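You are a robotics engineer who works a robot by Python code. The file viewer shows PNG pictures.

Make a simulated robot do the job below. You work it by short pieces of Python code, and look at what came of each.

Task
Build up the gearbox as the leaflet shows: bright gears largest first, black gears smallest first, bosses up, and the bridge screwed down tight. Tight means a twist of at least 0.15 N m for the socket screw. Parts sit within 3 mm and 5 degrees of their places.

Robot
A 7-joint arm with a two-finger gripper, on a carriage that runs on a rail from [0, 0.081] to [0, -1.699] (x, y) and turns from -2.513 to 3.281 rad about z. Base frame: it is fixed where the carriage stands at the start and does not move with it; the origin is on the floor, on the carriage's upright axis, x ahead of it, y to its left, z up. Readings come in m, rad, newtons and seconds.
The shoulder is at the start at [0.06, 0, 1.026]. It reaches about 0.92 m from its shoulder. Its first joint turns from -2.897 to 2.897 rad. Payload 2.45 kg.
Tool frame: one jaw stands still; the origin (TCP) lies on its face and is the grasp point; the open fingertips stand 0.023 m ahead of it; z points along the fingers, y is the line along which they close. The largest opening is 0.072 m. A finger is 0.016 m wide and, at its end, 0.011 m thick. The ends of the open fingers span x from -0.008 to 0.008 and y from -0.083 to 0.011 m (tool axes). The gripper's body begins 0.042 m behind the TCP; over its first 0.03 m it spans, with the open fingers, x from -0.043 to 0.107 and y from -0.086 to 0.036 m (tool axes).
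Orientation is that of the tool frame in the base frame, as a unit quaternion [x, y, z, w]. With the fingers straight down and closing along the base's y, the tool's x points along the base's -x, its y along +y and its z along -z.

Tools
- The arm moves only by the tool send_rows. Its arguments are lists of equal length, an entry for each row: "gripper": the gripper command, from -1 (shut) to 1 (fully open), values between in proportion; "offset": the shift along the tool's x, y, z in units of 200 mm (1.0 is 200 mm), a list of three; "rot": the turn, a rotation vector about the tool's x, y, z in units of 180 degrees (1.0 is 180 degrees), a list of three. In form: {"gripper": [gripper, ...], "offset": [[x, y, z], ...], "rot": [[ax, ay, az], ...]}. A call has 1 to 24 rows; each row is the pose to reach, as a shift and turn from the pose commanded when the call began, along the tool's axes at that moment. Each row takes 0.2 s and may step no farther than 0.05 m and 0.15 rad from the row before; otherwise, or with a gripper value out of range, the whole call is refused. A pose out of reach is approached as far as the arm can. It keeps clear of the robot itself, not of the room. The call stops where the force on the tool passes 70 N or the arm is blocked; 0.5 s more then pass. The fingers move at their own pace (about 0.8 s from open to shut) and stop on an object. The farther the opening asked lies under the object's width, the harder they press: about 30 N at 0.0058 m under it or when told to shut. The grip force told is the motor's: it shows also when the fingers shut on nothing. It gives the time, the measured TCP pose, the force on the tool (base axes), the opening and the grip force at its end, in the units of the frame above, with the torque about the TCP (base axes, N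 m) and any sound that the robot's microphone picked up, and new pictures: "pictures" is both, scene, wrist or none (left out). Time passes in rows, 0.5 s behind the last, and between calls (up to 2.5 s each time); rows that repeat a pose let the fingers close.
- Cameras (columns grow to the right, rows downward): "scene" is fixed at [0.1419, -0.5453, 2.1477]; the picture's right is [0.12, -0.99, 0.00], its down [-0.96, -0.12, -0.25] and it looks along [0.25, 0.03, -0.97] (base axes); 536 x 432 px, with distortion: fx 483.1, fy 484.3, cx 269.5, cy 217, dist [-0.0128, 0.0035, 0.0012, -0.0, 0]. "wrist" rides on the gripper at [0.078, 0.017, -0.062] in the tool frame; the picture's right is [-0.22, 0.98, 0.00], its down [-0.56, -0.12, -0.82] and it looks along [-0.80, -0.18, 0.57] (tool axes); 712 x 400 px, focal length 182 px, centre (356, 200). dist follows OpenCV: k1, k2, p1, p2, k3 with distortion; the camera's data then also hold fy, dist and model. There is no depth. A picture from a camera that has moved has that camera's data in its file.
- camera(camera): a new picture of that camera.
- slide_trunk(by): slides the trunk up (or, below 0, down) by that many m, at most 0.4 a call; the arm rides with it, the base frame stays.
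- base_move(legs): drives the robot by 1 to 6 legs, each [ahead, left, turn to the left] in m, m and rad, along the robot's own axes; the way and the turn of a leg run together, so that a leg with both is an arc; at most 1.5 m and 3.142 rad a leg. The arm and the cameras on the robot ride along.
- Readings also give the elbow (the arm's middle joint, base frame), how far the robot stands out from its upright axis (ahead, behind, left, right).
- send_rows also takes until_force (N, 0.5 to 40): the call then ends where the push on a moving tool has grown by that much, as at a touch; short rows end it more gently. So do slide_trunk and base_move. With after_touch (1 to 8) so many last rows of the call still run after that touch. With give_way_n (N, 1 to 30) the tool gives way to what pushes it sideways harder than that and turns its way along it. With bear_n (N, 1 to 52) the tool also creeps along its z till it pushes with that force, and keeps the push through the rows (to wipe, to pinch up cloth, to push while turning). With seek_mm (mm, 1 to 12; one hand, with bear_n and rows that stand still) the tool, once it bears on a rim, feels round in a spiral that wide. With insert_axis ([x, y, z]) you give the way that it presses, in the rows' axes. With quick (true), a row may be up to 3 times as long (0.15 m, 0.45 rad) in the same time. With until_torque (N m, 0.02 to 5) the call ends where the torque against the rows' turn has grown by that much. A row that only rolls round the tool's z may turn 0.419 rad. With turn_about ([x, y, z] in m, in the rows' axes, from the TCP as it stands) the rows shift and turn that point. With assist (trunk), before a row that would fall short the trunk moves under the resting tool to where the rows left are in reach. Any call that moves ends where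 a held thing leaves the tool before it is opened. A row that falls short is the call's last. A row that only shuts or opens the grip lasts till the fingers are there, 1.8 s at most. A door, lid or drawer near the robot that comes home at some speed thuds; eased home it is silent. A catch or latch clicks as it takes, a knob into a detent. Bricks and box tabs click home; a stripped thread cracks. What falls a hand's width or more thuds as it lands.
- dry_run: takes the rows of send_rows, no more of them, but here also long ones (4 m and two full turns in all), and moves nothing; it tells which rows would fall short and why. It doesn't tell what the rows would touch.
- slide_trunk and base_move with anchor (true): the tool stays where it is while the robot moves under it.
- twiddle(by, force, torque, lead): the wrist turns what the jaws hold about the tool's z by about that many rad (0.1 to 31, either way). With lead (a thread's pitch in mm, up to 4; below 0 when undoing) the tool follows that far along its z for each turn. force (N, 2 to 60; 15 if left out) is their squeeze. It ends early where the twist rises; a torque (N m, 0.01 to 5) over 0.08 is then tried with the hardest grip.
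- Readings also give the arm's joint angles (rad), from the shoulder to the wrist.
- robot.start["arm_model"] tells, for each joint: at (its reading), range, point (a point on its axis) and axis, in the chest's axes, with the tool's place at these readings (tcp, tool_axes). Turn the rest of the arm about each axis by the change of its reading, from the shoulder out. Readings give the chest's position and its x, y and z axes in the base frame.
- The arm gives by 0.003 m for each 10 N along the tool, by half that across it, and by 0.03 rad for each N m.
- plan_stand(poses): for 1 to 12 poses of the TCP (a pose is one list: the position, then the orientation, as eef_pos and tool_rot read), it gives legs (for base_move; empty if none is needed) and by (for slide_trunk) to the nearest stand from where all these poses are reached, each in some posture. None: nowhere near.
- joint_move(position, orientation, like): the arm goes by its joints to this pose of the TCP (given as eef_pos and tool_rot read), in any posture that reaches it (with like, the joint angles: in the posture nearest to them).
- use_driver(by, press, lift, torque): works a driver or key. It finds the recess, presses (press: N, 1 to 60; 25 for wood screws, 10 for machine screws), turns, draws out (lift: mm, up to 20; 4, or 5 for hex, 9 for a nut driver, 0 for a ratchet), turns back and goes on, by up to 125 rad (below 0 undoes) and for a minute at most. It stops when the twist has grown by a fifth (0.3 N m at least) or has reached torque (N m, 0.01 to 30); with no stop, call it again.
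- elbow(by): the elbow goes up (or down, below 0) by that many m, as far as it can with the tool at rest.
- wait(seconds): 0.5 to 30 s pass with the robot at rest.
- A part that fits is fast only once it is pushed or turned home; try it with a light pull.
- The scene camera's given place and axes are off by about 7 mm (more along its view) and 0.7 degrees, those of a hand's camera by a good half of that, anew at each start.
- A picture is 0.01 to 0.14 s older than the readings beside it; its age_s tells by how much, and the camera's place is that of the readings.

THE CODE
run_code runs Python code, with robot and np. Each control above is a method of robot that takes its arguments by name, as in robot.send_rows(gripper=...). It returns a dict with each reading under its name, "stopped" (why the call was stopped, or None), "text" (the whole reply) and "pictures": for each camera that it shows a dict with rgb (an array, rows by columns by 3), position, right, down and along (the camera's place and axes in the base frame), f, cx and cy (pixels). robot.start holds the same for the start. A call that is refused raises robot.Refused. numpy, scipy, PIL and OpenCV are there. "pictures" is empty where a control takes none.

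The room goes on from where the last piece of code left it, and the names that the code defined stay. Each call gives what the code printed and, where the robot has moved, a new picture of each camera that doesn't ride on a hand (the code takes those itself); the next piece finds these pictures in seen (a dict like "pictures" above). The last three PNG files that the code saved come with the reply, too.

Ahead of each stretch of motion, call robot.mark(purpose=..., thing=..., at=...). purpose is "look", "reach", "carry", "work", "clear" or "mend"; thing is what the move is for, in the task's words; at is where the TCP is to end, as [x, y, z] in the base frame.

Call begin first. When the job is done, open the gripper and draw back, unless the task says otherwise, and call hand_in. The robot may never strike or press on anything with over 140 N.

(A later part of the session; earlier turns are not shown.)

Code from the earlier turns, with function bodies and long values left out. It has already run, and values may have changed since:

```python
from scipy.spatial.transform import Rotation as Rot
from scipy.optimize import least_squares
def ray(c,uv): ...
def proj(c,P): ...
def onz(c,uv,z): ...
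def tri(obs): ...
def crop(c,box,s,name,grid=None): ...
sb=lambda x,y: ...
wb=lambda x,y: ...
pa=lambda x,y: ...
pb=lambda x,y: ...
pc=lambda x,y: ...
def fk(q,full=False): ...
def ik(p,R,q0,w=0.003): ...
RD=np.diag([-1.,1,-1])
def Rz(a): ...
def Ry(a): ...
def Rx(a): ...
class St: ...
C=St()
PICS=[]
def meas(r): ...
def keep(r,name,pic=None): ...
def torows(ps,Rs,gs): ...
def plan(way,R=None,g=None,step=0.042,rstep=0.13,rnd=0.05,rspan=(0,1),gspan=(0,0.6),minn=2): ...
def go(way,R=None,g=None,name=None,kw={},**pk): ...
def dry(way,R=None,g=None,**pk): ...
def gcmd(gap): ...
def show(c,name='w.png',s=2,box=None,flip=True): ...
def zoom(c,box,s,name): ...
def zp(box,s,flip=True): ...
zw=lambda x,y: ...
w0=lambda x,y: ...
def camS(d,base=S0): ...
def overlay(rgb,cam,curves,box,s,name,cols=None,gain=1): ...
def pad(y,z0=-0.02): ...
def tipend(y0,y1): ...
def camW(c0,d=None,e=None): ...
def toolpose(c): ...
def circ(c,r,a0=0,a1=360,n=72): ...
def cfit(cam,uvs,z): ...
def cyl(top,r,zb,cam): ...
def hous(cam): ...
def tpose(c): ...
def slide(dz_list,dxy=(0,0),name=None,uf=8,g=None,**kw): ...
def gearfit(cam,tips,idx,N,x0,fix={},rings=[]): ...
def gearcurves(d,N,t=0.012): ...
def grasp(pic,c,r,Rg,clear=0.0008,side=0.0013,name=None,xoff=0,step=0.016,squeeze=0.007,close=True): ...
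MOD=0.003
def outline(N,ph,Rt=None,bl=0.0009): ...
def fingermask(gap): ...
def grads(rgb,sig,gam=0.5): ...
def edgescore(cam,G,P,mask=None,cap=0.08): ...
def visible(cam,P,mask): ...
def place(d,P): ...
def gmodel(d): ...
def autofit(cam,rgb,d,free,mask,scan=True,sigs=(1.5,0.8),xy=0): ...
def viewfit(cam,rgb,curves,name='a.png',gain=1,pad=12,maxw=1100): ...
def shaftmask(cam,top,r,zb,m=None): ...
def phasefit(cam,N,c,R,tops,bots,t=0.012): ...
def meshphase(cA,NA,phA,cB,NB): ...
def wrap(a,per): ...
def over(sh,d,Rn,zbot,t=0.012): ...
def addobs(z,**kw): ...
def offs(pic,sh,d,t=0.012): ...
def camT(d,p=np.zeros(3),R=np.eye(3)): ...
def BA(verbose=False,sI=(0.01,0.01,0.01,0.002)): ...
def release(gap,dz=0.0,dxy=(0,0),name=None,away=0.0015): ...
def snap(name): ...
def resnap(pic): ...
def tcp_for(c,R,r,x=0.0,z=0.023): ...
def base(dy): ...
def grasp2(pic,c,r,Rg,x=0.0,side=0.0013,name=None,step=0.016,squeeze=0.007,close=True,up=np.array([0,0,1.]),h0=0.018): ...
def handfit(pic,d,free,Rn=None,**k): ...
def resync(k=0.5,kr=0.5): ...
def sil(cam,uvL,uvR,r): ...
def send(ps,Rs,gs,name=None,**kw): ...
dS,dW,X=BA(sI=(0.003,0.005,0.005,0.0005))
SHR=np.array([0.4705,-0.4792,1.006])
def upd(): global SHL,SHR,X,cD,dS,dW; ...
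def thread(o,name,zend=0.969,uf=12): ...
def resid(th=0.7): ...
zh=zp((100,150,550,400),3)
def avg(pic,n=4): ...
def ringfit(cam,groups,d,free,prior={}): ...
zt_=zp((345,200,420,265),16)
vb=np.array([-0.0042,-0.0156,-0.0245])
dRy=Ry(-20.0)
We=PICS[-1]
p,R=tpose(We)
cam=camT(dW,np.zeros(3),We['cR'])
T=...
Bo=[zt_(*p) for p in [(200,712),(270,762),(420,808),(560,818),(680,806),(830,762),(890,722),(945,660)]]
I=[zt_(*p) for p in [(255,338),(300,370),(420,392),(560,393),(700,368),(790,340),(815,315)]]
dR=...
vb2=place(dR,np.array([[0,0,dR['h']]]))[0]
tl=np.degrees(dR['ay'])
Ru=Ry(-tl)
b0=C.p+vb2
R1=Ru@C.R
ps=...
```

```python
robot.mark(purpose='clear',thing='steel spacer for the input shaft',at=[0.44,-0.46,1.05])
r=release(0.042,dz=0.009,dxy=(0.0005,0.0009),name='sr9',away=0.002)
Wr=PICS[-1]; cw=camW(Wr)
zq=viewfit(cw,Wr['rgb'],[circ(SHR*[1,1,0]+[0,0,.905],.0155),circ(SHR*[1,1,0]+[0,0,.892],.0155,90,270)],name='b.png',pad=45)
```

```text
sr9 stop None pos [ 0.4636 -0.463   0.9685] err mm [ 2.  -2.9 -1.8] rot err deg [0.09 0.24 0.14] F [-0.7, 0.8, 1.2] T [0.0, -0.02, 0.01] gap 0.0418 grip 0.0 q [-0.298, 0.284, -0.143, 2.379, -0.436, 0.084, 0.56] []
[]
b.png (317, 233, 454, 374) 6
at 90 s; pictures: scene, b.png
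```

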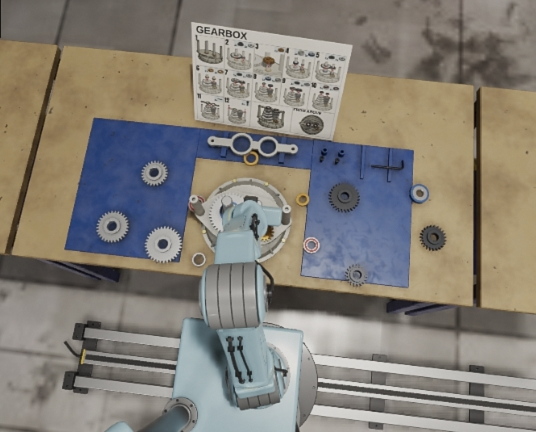

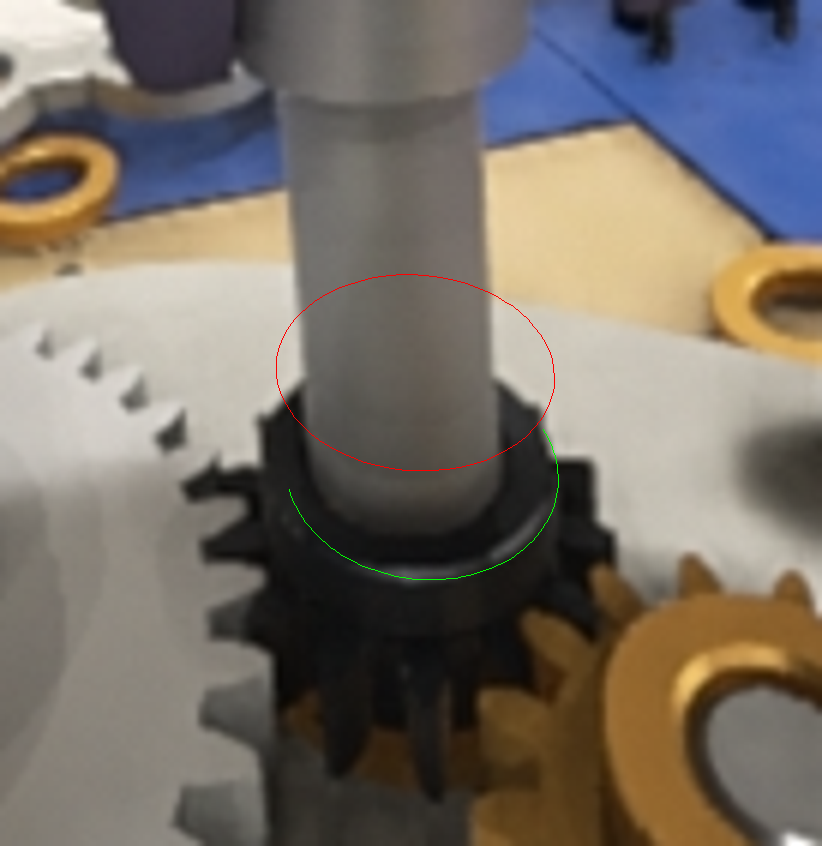

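```python
p=C.p+[0,0.0035,0]
r=send([p,p],[C.R]*2,[gcmd(0.046)]*2,name='sr10')
Wr=PICS[-1]; cw=camW(Wr)
zq=viewfit(cw,Wr['rgb'],[circ(SHR*[1,1,0]+[0,0,.905],.0155),circ(SHR*[1,1,0]+[0,0,.892],.0155,90,270)],name='b.png',pad=70)
```

```text
sr10 stop None pos [ 0.4623 -0.4582  0.9694] err mm [ 0.7 -1.6 -0.9] rot err deg [0.11 0.24 0.02] F [0.5, -0.5, 0.8] T [0.04, 0.01, -0.05] gap 0.0459 grip 0.0 q [-0.325, 0.286, -0.157, 2.375, -0.435, 0.086, 0.571] []
b.png (298, 207, 484, 397) 4
at 91 s; pictures: scene, b.png
```

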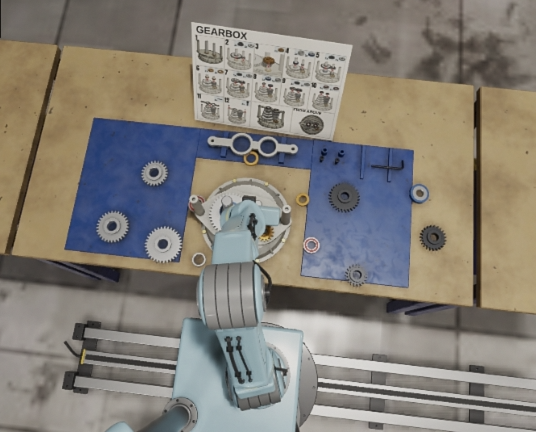

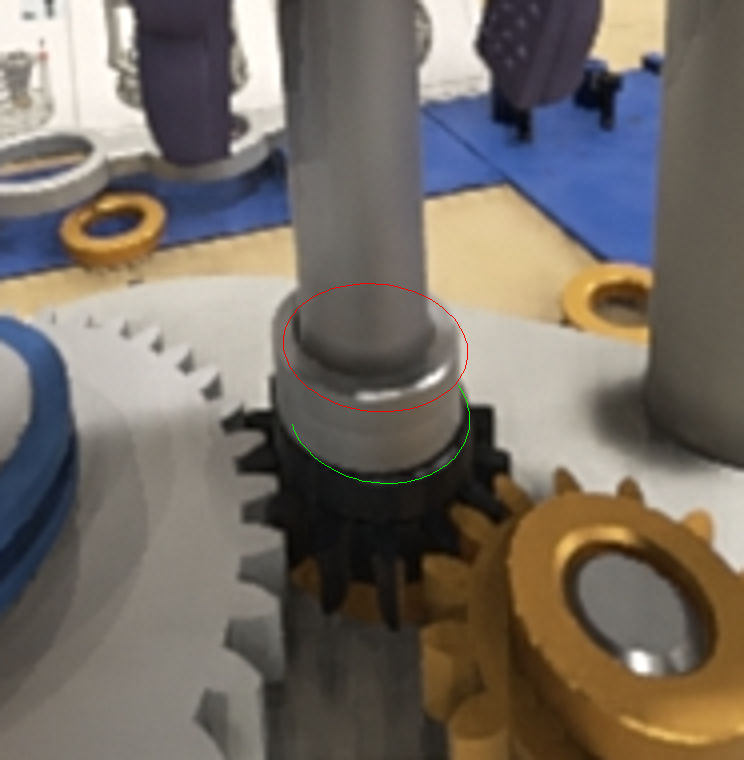

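```python
hv=np.array([0.3485,-0.7617+0.019+0.003,0.895])
robot.mark(purpose='reach',thing='second black gear',at=[float(hv[0]),float(hv[1]),0.861])
way=[[0.415,-0.457,1.015],[0.36,-0.66,0.99],hv+[0,0,0.03],hv]
r=go(way,RD,g=gcmd(0.052),rnd=0.04,rspan=(0.15,0.8),gspan=(0.3,0.7),name='k2a')
Wl=PICS[-1]; avg(Wl,2); show(Wl); overlay(Wl['rgb'],camW(Wl),[],(310,200,460,340),8,'a.png',gain=1.7)
```

```text
k2a stop None pos [ 0.3501 -0.7402  0.8931] err mm [ 1.6 -0.5 -1.9] rot err deg [ 0.23 -0.11 -0.  ] F [-0.1, 0.7, -0.2] T [-0.01, -0.01, 0.01] gap 0.0521 grip 0.2 q [0.567, 0.478, -0.099, 2.33, 0.047, 0.396, -0.892] []
at 94 s; pictures: scene, w.png, a.png
```

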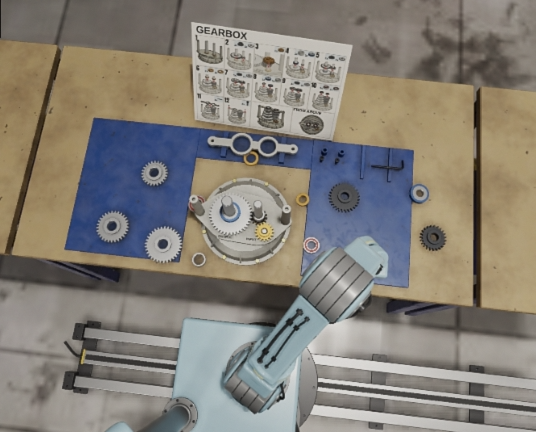

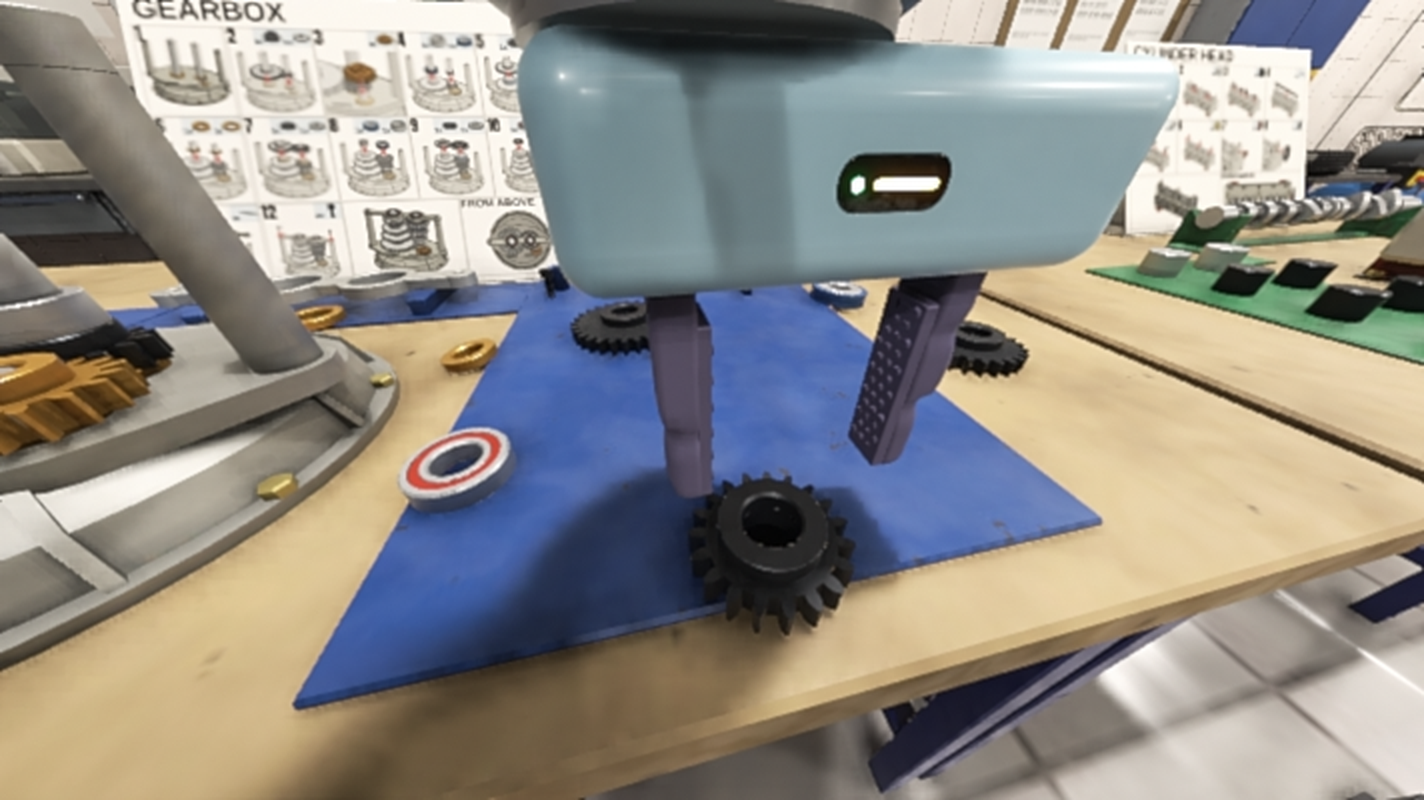

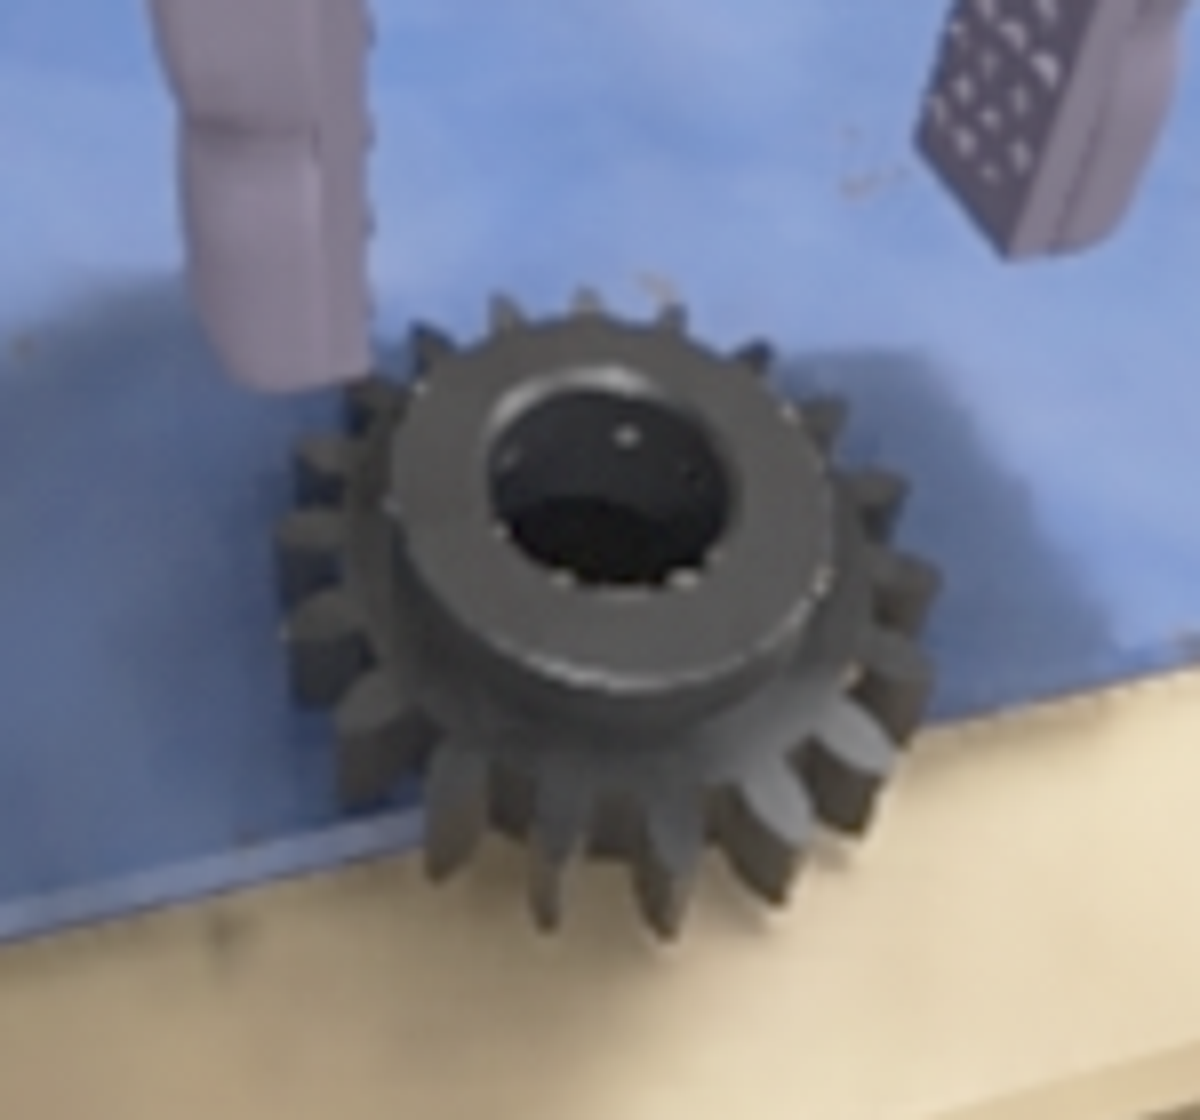

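```python
def tipfit(cam,N,tops,bots,c0,fixz=None,tilt=False,t=0.012):
    R_=MOD*N/2+0.0021; c0=np.array(c0,float); uv=np.array(list(tops)+list(bots)); bb=np.r_[np.zeros(len(tops)),np.ones(len(bots))]
    P=np.array([onz(cam,u,c0[2]-b*t)[0] for u,b in zip(uv,bb)])[:,:2]
    cc=P.mean(0) if False else np.linalg.lstsq(np.c_[2*P,np.ones(len(P))],(P**2).sum(1),rcond=None)[0][:2]
    a=np.arctan2(*(P-cc).T[::-1]); ph=np.angle(np.exp(1j*N*a).sum())/N; k=np.round((a-ph)*N/2/np.pi)
    def f(v):
        A=v[3]+k*2*np.pi/N; Q=np.c_[R_*np.cos(A),R_*np.sin(A),-bb*t]
        r=(proj(cam,v[:3]+Q@Rot.from_rotvec([v[4],v[5],0]).as_matrix().T)-uv).ravel()
        return np.r_[r,v[4:]*(1 if tilt else 1e4),0 if fixz is None else (v[2]-fixz)*1e5]
    s=least_squares(f,[cc[0],cc[1],c0[2],ph,0,0],x_scale=[.001]*3+[.02]*3); v=s.x
    d=dict(x=v[0],y=v[1],z=v[2],ph=v[3],ax=v[4],ay=v[5],N=N,R=R_); print({k:round(float(x),4) for k,x in d.items()},'rms',round(np.sqrt(np.mean(s.fun**2)),2)); return d
zl=zp((310,200,460,340),8); Z=lambda z,L:[z(*p) for p in L]
addobs(zw,redR=(457,462),matR_nl=(297,703),matR_nr=(1100,520),bolt4=(277,483),brassR=(469,351)); addobs(zl,K2=(611,490))
upd(); resid(1.0); cw=camW(Wl); print(Wl['e'],X['K2'])
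tp=Z(zl,[(498,293),(588,287),(680,302),(768,343),(846,402),(908,480),(941,575),(932,668),(891,757),(805,838),(683,875),(548,865),(428,812),(337,730),(286,632),(277,530),(301,443),(415,325)])
bt=Z(zl,[(345,803),(434,882),(546,932),(670,940),(782,906),(860,836)])
dG=tipfit(cw,19,tp,bt,[.348,-.762,.8375])
bo=Z(zl,[(388,480),(420,395),(500,335),(600,315),(700,340),(790,410),(833,510),(815,600),(750,660),(640,692),(540,668),(440,595)])
print(cfit(cw,bo,dG['z']+0.007))
```

```text
scene [-0.0023 -0.0043  0.0114  0.0025  0.0016 -0.012 ] -0.00019340285747490962 wrist [ 0.0007 -0.0011 -0.0004 -0.0039  0.0009 -0.0097 -0.0003  0.0008 -0.0021 -0.0001  0.0008] [0.0007 0.0005 0.0008 0.0015 0.0022 0.0012 0.002  0.0031 0.004  0.0004] rms 0.7425062146370873 cost 96.13342686854618
{'shR': array([ 0.4704, -0.4797,  1.0058]), 'shL': array([ 0.469 , -0.4012,  1.0067]), 'postL': array([ 0.4703, -0.3151,  0.9903]), 'postR': array([ 0.4702, -0.5519,  0.9902])} [ 0.4697 -0.4014  1.0063] [ 0.4697 -0.4794  1.0063]
matL_in [ 0.6436 -0.2703  0.8231] [(33, [1.3, 0.6])]
pin [ 0.4307 -0.4988  0.8906] [(31, [-0.0, -1.1])]
[0.0003 0.0003 0.0003 0.0006 0.0002 0.0005] [ 0.348  -0.7628  0.8425]
{'x': 0.3479, 'y': -0.7622, 'z': 0.8366, 'ph': 0.0405, 'ax': -0.0, 'ay': 0.0, 'N': 19.0, 'R': 0.0306} rms 0.39
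(array([ 0.348 , -0.7626,  0.8436]), np.float64(0.0198537088210102), np.float64(0.0002331374074714277))
at 94 s; pictures: none, as the robot has not moved
```

```python
r=grasp2(Wl,[0.348,-0.7624,0.8369],0.0198,RD,side=0.0016,name='k2b',h0=0.02,step=0.016,squeeze=0.008)
Wq=PICS[-1]; avg(Wq,2); overlay(Wq['rgb'],camW(Wq),[],(315,180,465,310),8,'a.png',gain=1.8)
```

```text
k2b stop None pos [ 0.3485 -0.7444  0.8612] err mm [ 2.1 -2.4  0.4] rot err deg [ 0.23 -0.11  0.  ] F [0.0, 0.3, 5.3] T [-0.14, 0.03, -0.04] gap 0.0504 grip 25.5 q [0.607, 0.565, -0.066, 2.34, 0.089, 0.283, -0.887] []
at 96 s; pictures: scene, a.png
```

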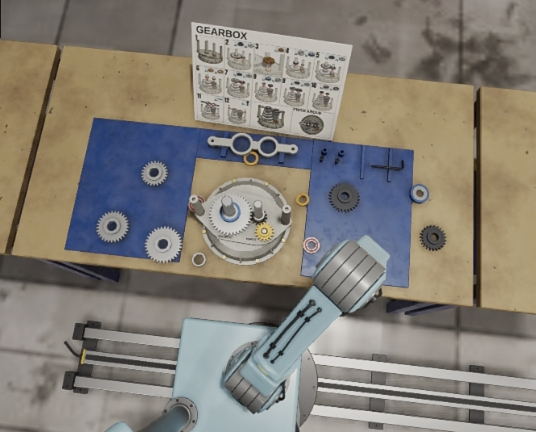

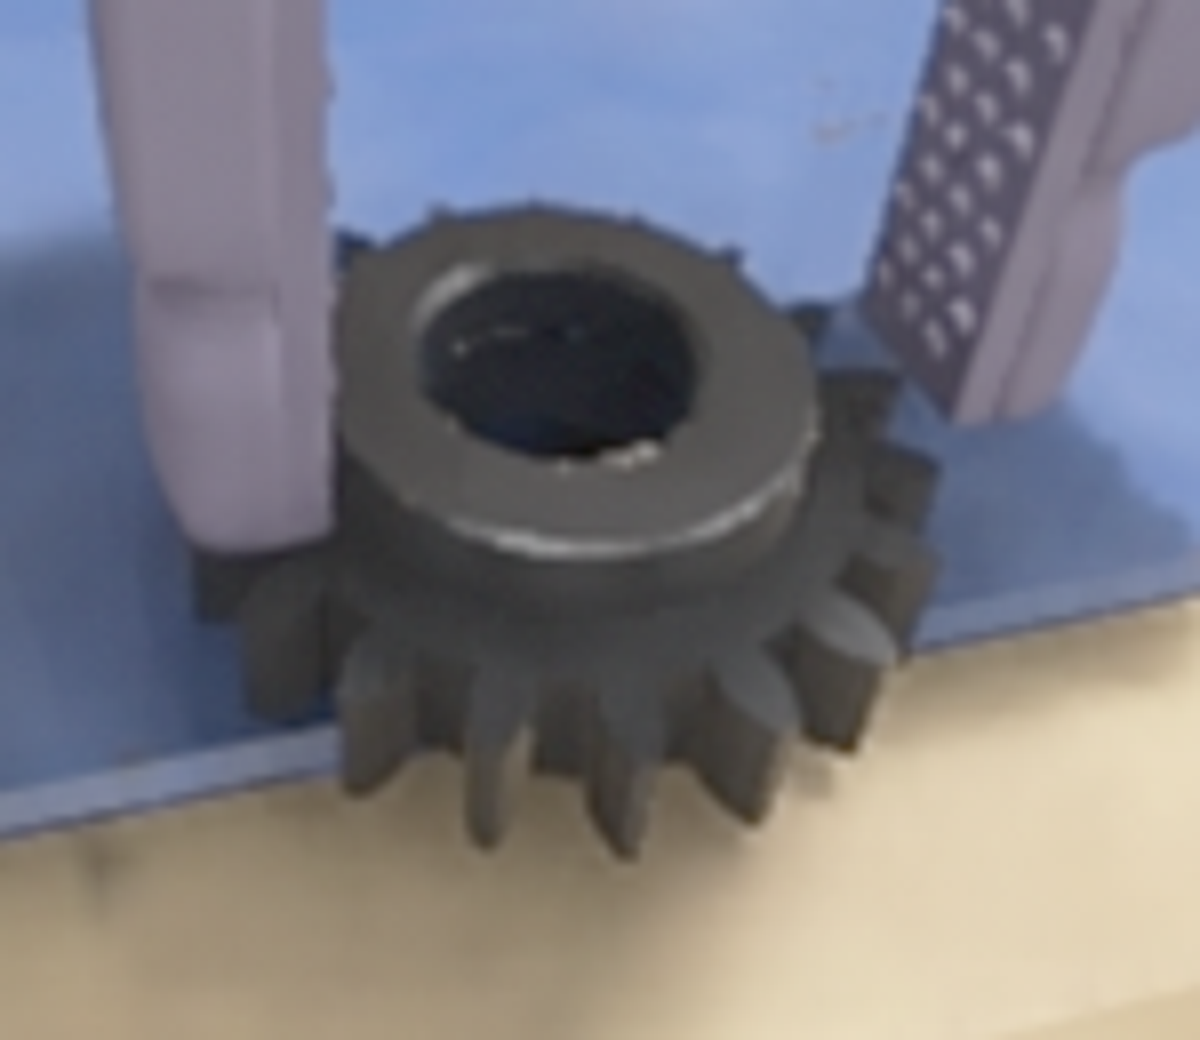

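```python
robot.mark(purpose='mend',thing='second black gear',at=[0.347,-0.742,0.863])
p=C.p+[0,0.0003,0.0023]
r=send([C.p+[0,0,0.001],p,p,p],[C.R]*4,[gcmd(0.053),gcmd(0.053),gcmd(0.042),gcmd(0.031)],name='k2c')
Wq=PICS[-1]; avg(Wq,2); overlay(Wq['rgb'],camW(Wq),[],(315,180,465,310),8,'a.png',gain=1.8)
```

```text
k2c stop None pos [ 0.3476 -0.7439  0.8613] err mm [ 1.2 -2.2 -1.8] rot err deg [ 0.23 -0.11  0.  ] F [-0.1, 0.1, 0.0] T [0.05, -0.08, -0.02] gap 0.039 grip 24.9 q [0.607, 0.562, -0.066, 2.34, 0.089, 0.286, -0.887] ['mean force: [0.07, -0.38, -0.04]']
at 97 s; pictures: scene, a.png
```

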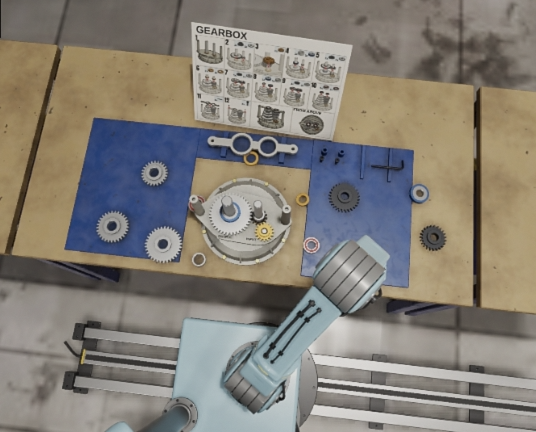

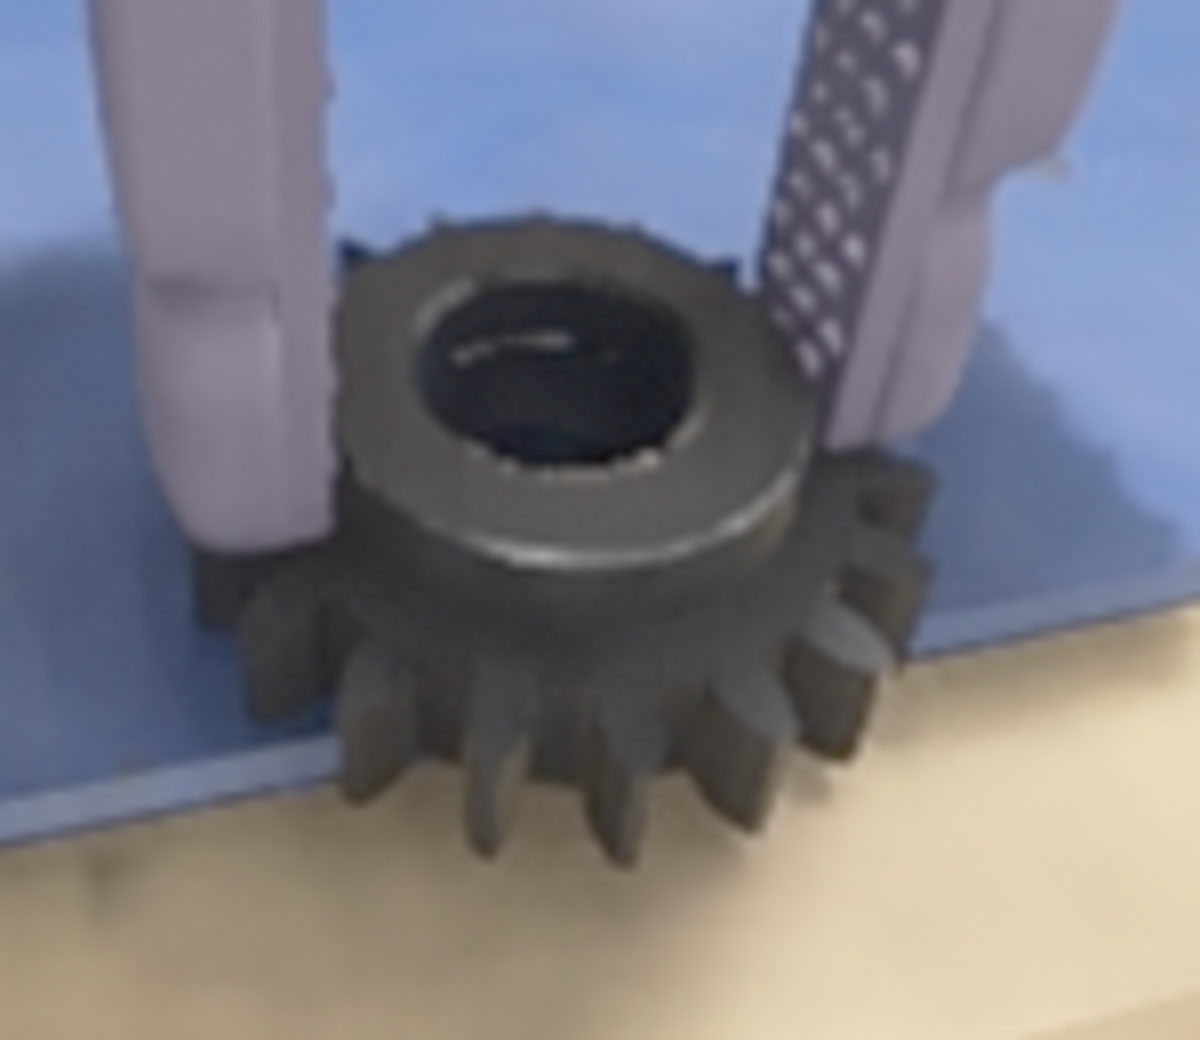

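```python
zq=zp((315,180,465,310),8); cD=camT(dW,np.zeros(3),RD)
tpA=Z(zq,[(438,207),(533,200),(637,218),(738,250),(828,310),(900,378),(938,466),(937,565),(889,659),(790,735),(640,760),(485,750),(345,690),(243,615)])
btA=Z(zq,[(200,620),(262,717),(353,795),(485,851),(630,856),(758,822),(853,752),(910,655)])
_=tipfit(cD,19,tpA,btA,[0,-.02,-.023]); _=tipfit(cD,19,tpA,btA,[0,-.02,-.023],tilt=True)
tpB=Z(zq,[(441,213),(540,207),(640,223),(736,260),(936,474),(932,573),(886,668),(786,742),(636,770),(483,757),(341,695),(240,625)])
btB=Z(zq,[(200,627),(260,722),(352,802),(485,858),(625,866),(755,830),(848,759),(905,665)])
dG=tipfit(cD,19,tpB,btB,[0,-.02,-.023]); _=tipfit(cD,19,tpB,btB,[0,-.02,-.023],tilt=True)
bo=Z(zq,[(345,290),(420,238),(540,218),(650,235),(750,292),(813,400),(790,490),(700,550),(580,568),(470,550),(370,480)])
print(cfit(cD,bo,dG['z']+0.007))
```

```text
{'x': 0.0007, 'y': -0.0201, 'z': -0.0246, 'ph': 0.0356, 'ax': -0.0, 'ay': 0.0, 'N': 19.0, 'R': 0.0306} rms 0.5
{'x': 0.0008, 'y': -0.0201, 'z': -0.0249, 'ph': 0.0288, 'ax': -0.0191, 'ay': 0.0081, 'N': 19.0, 'R': 0.0306} rms 0.44
{'x': 0.0007, 'y': -0.02, 'z': -0.0254, 'ph': 0.0311, 'ax': -0.0, 'ay': 0.0, 'N': 19.0, 'R': 0.0306} rms 0.52
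{'x': 0.0008, 'y': -0.0201, 'z': -0.0257, 'ph': 0.0225, 'ax': -0.025, 'ay': 0.0064, 'N': 19.0, 'R': 0.0306} rms 0.43
(array([ 0.0006, -0.0203, -0.0184]), np.float64(0.01973954853916557), np.float64(0.00019292199168409433))
at 97 s; pictures: none, as the robot has not moved
```

```python
def hover(sh,d,Rn,t=0.012,h=0.008,mid=None,name=None,lift=0.11,thing='',zend=0.969,box=(100,150,550,400),**k):
    tg=over(sh,d,Rn,sh[2]+h,t=t)
    robot.mark(purpose='carry',thing=thing,at=[float(tg[0]),float(tg[1]),zend])
    C.g=-1.0
    way=[C.p+[0,0,lift]]+([mid] if mid is not None else [])+[tg+[0,0,0.02],tg]
    r=go(way,Rn,rnd=0.05,name=name,**k)
    W=PICS[-1]; avg(W,2); cw=camW(W)
    overlay(W['rgb'],cw,[X[k][None] for k in X]+[circ(X['postL'],.011),circ(X['postR'],.011),circ(X['shL'],.0105),circ(X['shR'],.008)],box,3,'a.png',cols=['red']*len(X)+['lime']*4)
    return W
resync(0.3,0.3)
Wc=hover(SHR,dG,RD,mid=[0.43,-0.55,1.075],name='k2d',thing='second black gear',lift=0.14)
overlay(Wc['rgb'],cD,[place(dG,outline(19,dG['ph'],dG['R']))],(315,180,465,310),8,'b.png',gain=1.8)
```

```text
k2d stop None pos [ 0.4703 -0.4589  1.0523] err mm [1.3 0.5 0.6] rot err deg [ 0.11 -0.11 -0.11] F [-0.2, -1.2, -2.7] T [0.05, 0.0, -0.03] gap 0.039 grip 24.1 q [-0.063, 0.257, 0.099, 2.0, -0.305, 1.037, -0.094] []
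at 100 s; pictures: scene, a.png, b.png
```

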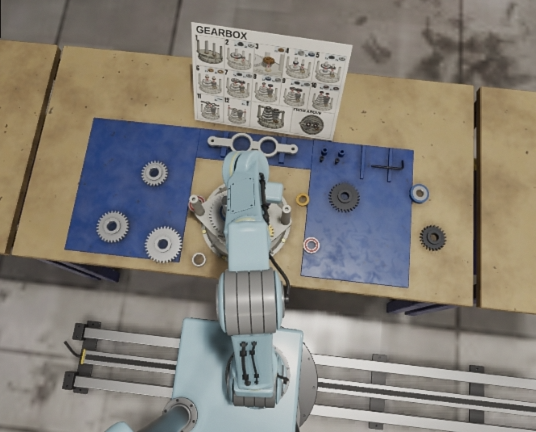

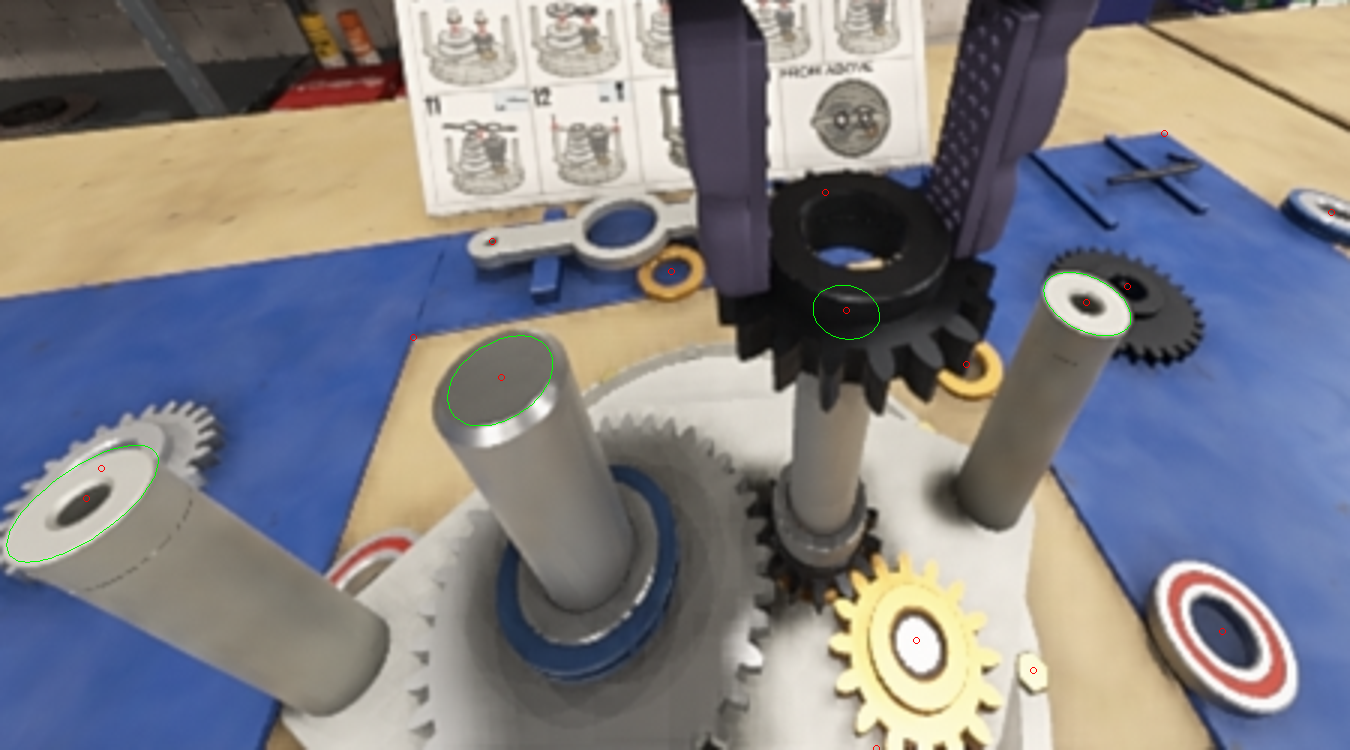

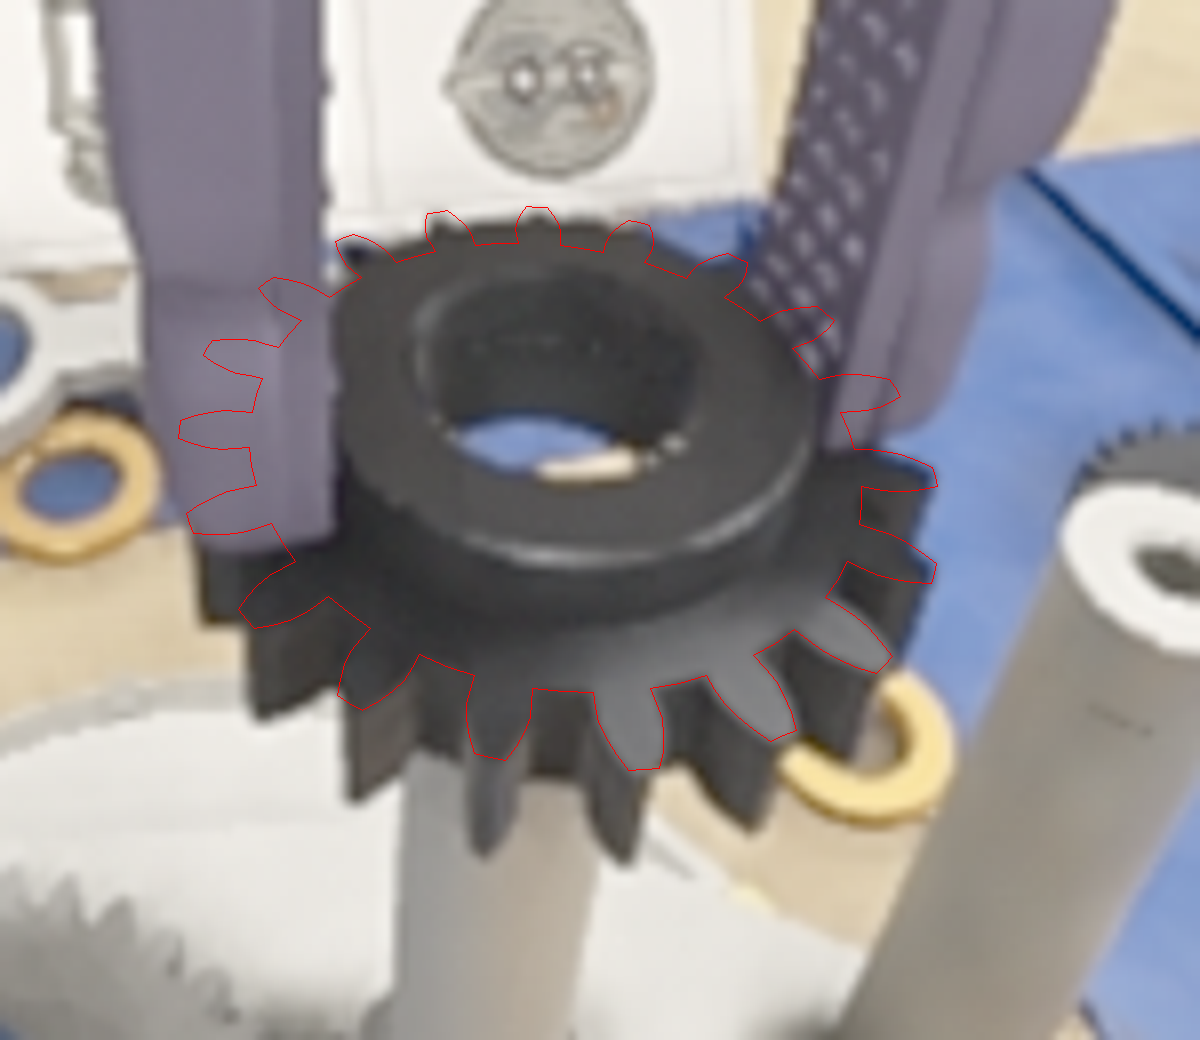

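```python
addobs(zh,postL=(84,501),postR=(1087,302),shL=(500,376),pin=(918,642),redR=(1224,633),bolt4=(1032,672),brassL=(672,271),matL_in=(414,338),brL=(490,242))
upd(); resid(1.0)
dG.update(x=0.0001,y=-0.020)
o=offs(Wc,SHR,dG)
assert np.abs(o[:2]).max()<0.003
def thread(o,name,zend=0.968,uf=8):
    D=C.p[2]-zend; h=max(-o[2],0.002)
    dz=[h*0.35,h*0.7,h,h+0.0016,h+0.0032,h+0.005,h+0.008,h+0.013,h+0.02]
    dz=[x for x in dz if x<D-0.002]
    while dz[-1]+0.016<D: dz.append(dz[-1]+0.012)
    dz.append(D)
    return slide(dz,dxy=o[:2],name=name,uf=uf)
r=thread(o,'k2e')
show(PICS[-1])
```

```text
scene [-0.0022 -0.0042  0.0114  0.0024  0.0016 -0.0119] -0.00019129118637807244 wrist [ 0.0007 -0.0011 -0.0003 -0.004   0.0008 -0.0098 -0.0003  0.0008 -0.0021 -0.0001  0.0008] [0.0006 0.0005 0.0008 0.0015 0.0022 0.0012 0.002  0.0031 0.004  0.0004] rms 0.7436634824471247 cost 101.16838920090697
{'shR': array([ 0.4704, -0.4797,  1.0059]), 'shL': array([ 0.4692, -0.4011,  1.0066]), 'postL': array([ 0.4702, -0.3152,  0.9903]), 'postR': array([ 0.4702, -0.5519,  0.9903])} [ 0.4698 -0.4014  1.0062] [ 0.4698 -0.4794  1.0062]
matL_in [ 0.6436 -0.2704  0.823 ] [(33, [1.2, 0.5])]
pin [ 0.4307 -0.4988  0.8907] [(31, [-0.1, -1.2])]
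part underside [ 0.47   -0.4791  1.0142] shaft [ 0.4698 -0.4794  1.0062] shift mm [-0.2 -0.3 -8. ] e [ 0.0002 -0.0001 -0.0003  0.0003 -0.0005  0.    ]
k2e stop stopped in row 8: the force on the tool changed by as much as was asked; the commanded pose now lies on the row's line, as far along as the tool got pos [ 0.4709 -0.4594  1.0418] err mm [ 2.2  0.3 73.8] rot err deg [ 0.23 -0.11 -0.11] F [0.5, 0.4, -1.0] T [0.06, 0.03, -0.01] gap 0.039 grip 24.2 q [-0.063, 0.271, 0.098, 2.016, -0.295, 1.0, -0.084] ["stopped in row 8: the force on the tool changed by as much as was asked; the commanded pose now lies on the row's line, as far along as the tool got"]
at 102 s; pictures: scene, w.png
```

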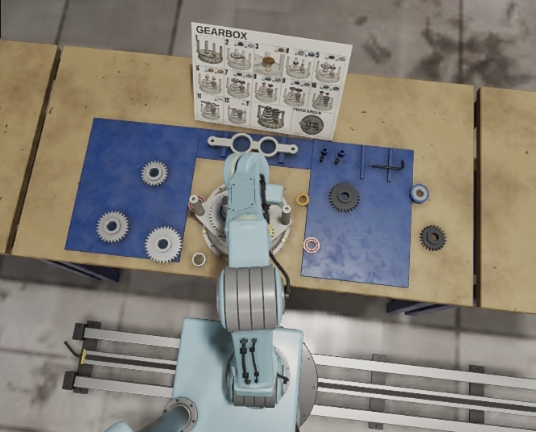

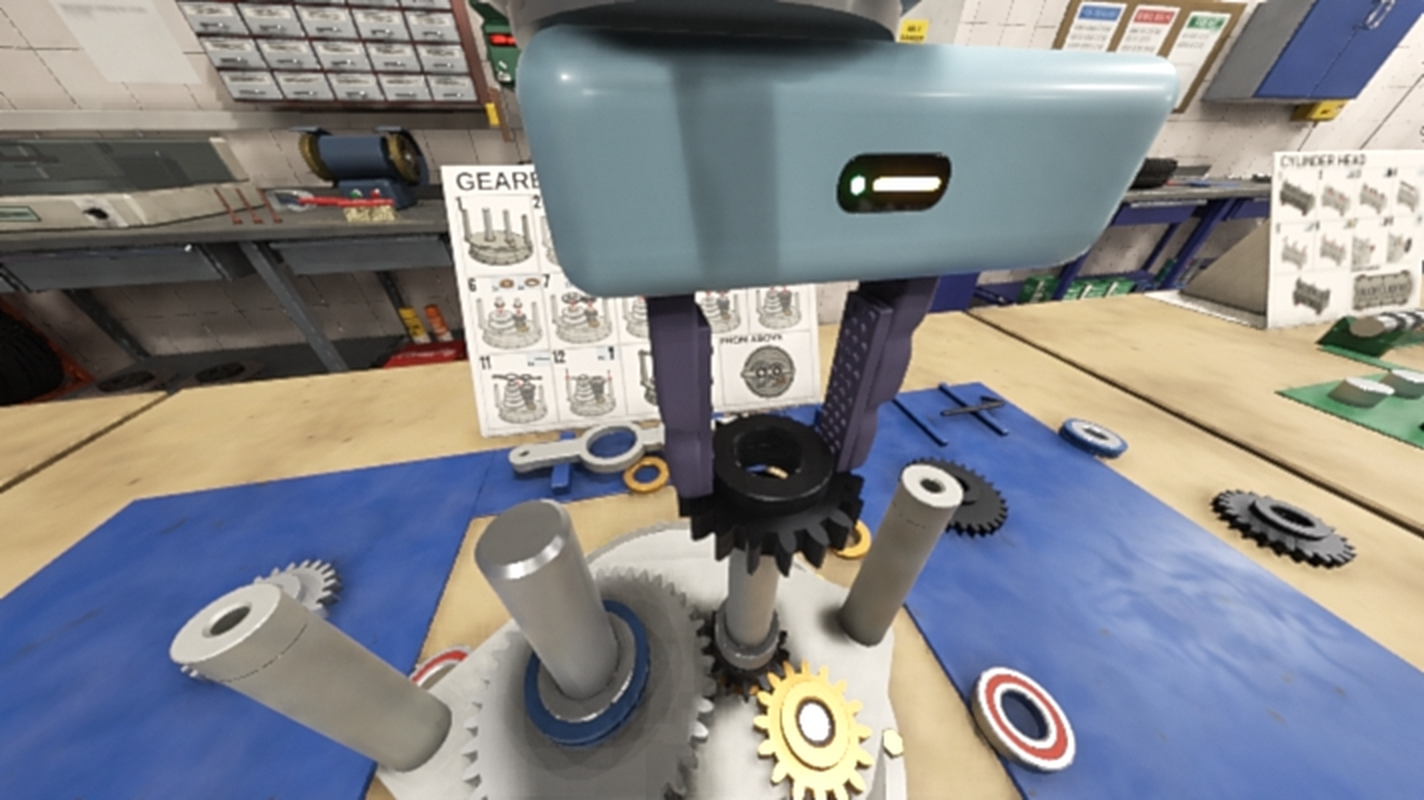

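```python
Wd=PICS[-1]; avg(Wd,2)
overlay(Wd['rgb'],cD,[place({**dG,'x':0.0007},outline(19,dG['ph'],dG['R']))],(315,180,465,310),8,'b.png',gain=1.8)
addobs(zw,postL=(228,619),postR=(932,486),shL=(523,533),pin=(816,721),redR=(1024,717),bolt4=(893,743),brassL=(647,474),matL_in=(471,519))
upd(); o=offs(Wd,SHR,dG); print(C.p)
```

```text
scene [-0.0021 -0.0042  0.0114  0.0023  0.0017 -0.012 ] -0.0001903924485940728 wrist [ 0.0006 -0.0012 -0.0003 -0.004   0.0008 -0.0097 -0.0004  0.0007 -0.0022 -0.0001  0.0008] [0.0006 0.0005 0.0008 0.0015 0.0022 0.0012 0.002  0.0031 0.004  0.0004] rms 0.7438716911139374 cost 105.67027149098061
{'shR': array([ 0.4704, -0.4797,  1.0058]), 'shL': array([ 0.4693, -0.4012,  1.0066]), 'postL': array([ 0.4703, -0.3153,  0.9904]), 'postR': array([ 0.4702, -0.5518,  0.9903])} [ 0.4699 -0.4014  1.0062] [ 0.4698 -0.4794  1.0062]
part underside [ 0.4702 -0.4795  1.004 ] shaft [ 0.4698 -0.4794  1.0062] shift mm [-0.3  0.1  2.2] e [-0.     -0.     -0.0001 -0.0008 -0.0001  0.0001]
[ 0.4687 -0.4597  1.0418]
at 102 s; pictures: b.png
```

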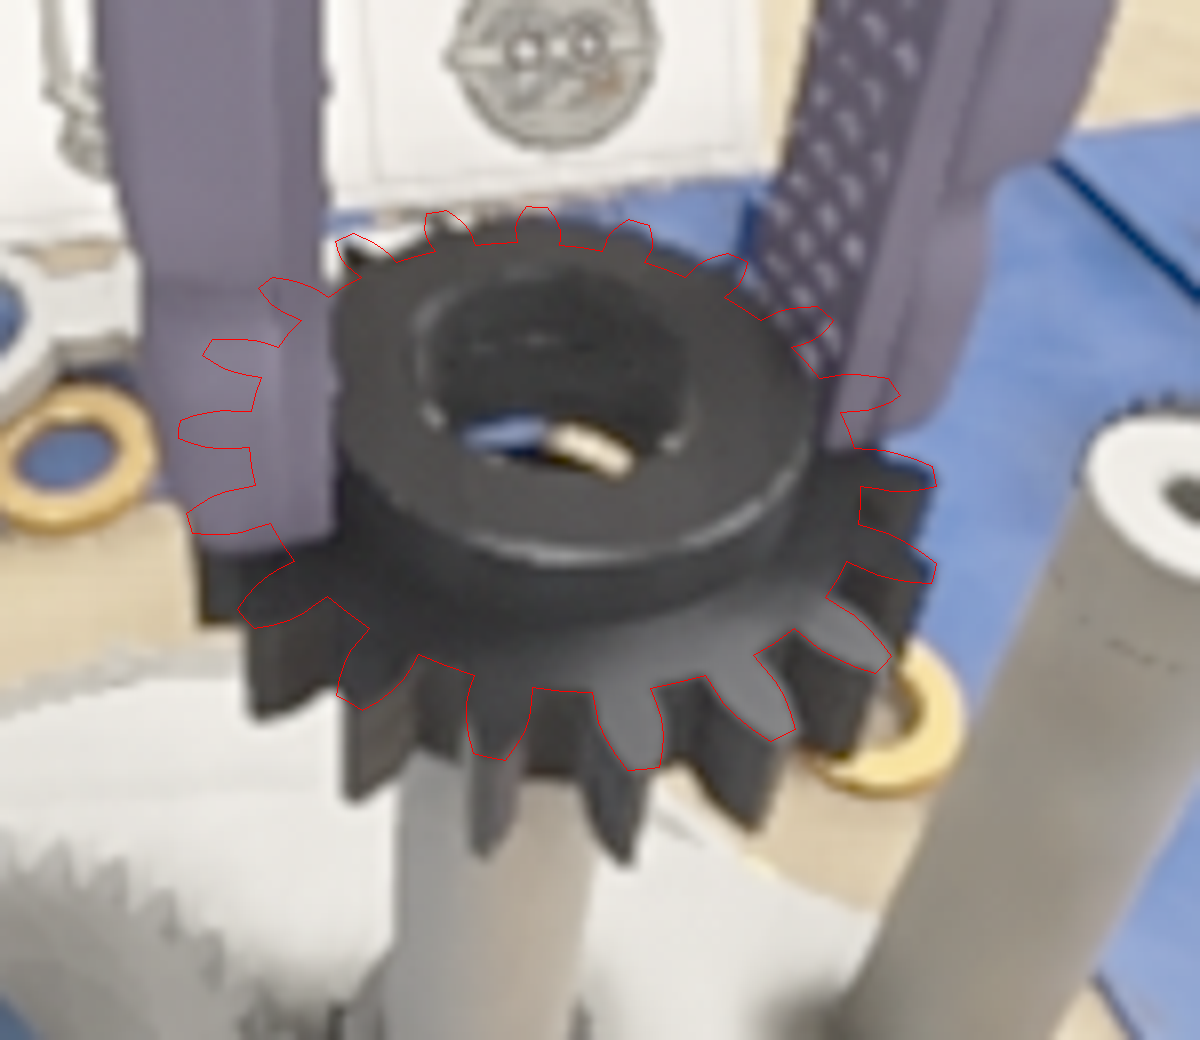

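```python
def seek(name,n=6,mm=3):
    ax=(C.R.T@[0,0,-1.]).tolist(); R0=C.R.copy()
    return send([C.p.copy()]*2,[C.R]*2,[C.g]*2,name=name,bear_n=n,seek_mm=mm,insert_axis=ax)
r=seek('k2f')
show(PICS[-1])
```

```text
TEXT time_s: 110.8 | eef_pos: [0.4697, -0.4582, 0.973] | tool_rot: [0.005, 1.0, -0.008, 0.003] | contact_force: [0.5, 1.1, -2.7] | mean force: [-0.39, 0.92, -1.46] | torque: [0.06, -0.04, 0.02] | finger_gap: 0.039 | grip_force: 24.4 | 
k2f stop None pos [ 0.4697 -0.4582  0.973 ] err mm [  1.    1.5 -68.8] rot err deg [-0.92 -0.34 -0.57] F [0.5, 1.1, -2.7] T [0.06, -0.04, 0.02] gap 0.039 grip 24.4 q [-0.096, 0.382, 0.075, 2.105, -0.272, 0.763, 0.044] ['mean force: [-0.39, 0.92, -1.46]', 'the tool went since the first touch: [-0.0002, 0.0013, -0.0691]']
at 111 s; pictures: scene, w.png
```

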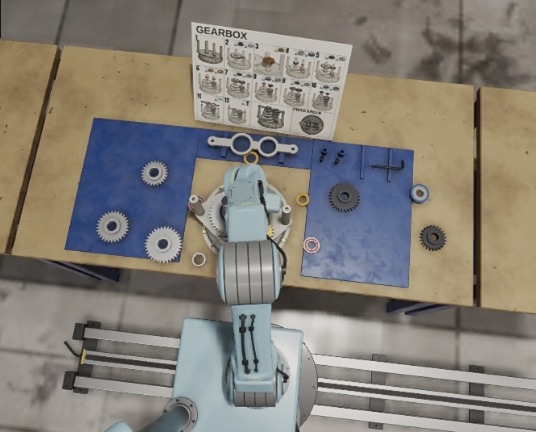

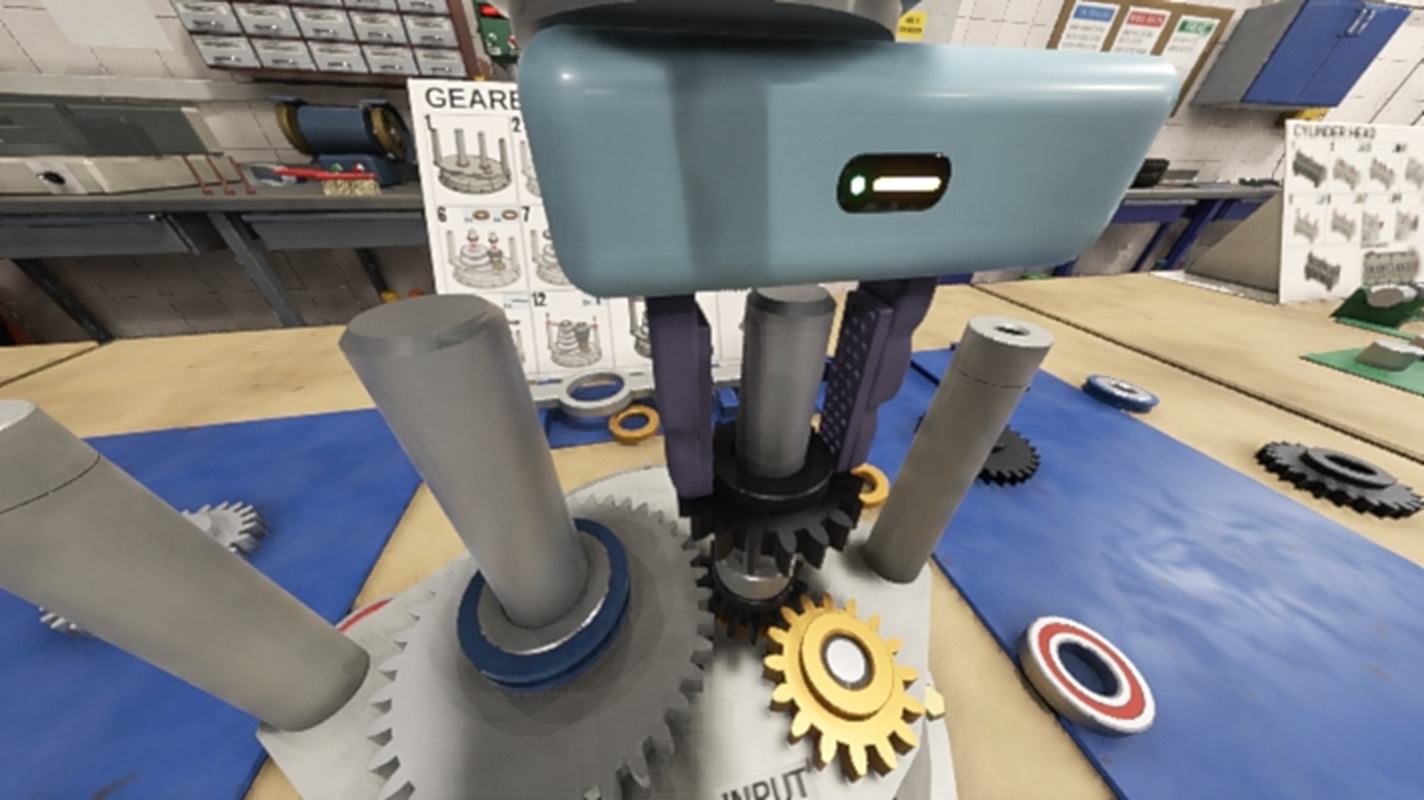

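```python
robot.mark(purpose='clear',thing='second black gear',at=[0.47,-0.455,1.045])
r=release(0.050,dz=0.005,name='k2g',away=0.0035)
Wr=PICS[-1]; avg(Wr,2); cw=camW(Wr)
overlay(Wr['rgb'],cw,[circ(SHR*[1,1,0]+[0,0,.917],.0306)],(320,215,450,335),9,'a.png',gain=1.8)
```

```text
k2g stop None pos [ 0.4695 -0.4561  0.9671] err mm [-0.2 -1.4 -0.8] rot err deg [ 0.11 -0.12  0.  ] F [0.1, 0.0, 1.1] T [0.0, 0.0, -0.01] gap 0.0502 grip 0.0 q [-0.103, 0.391, 0.075, 2.11, -0.269, 0.744, 0.058] []
[]
at 112 s; pictures: scene, a.png
```

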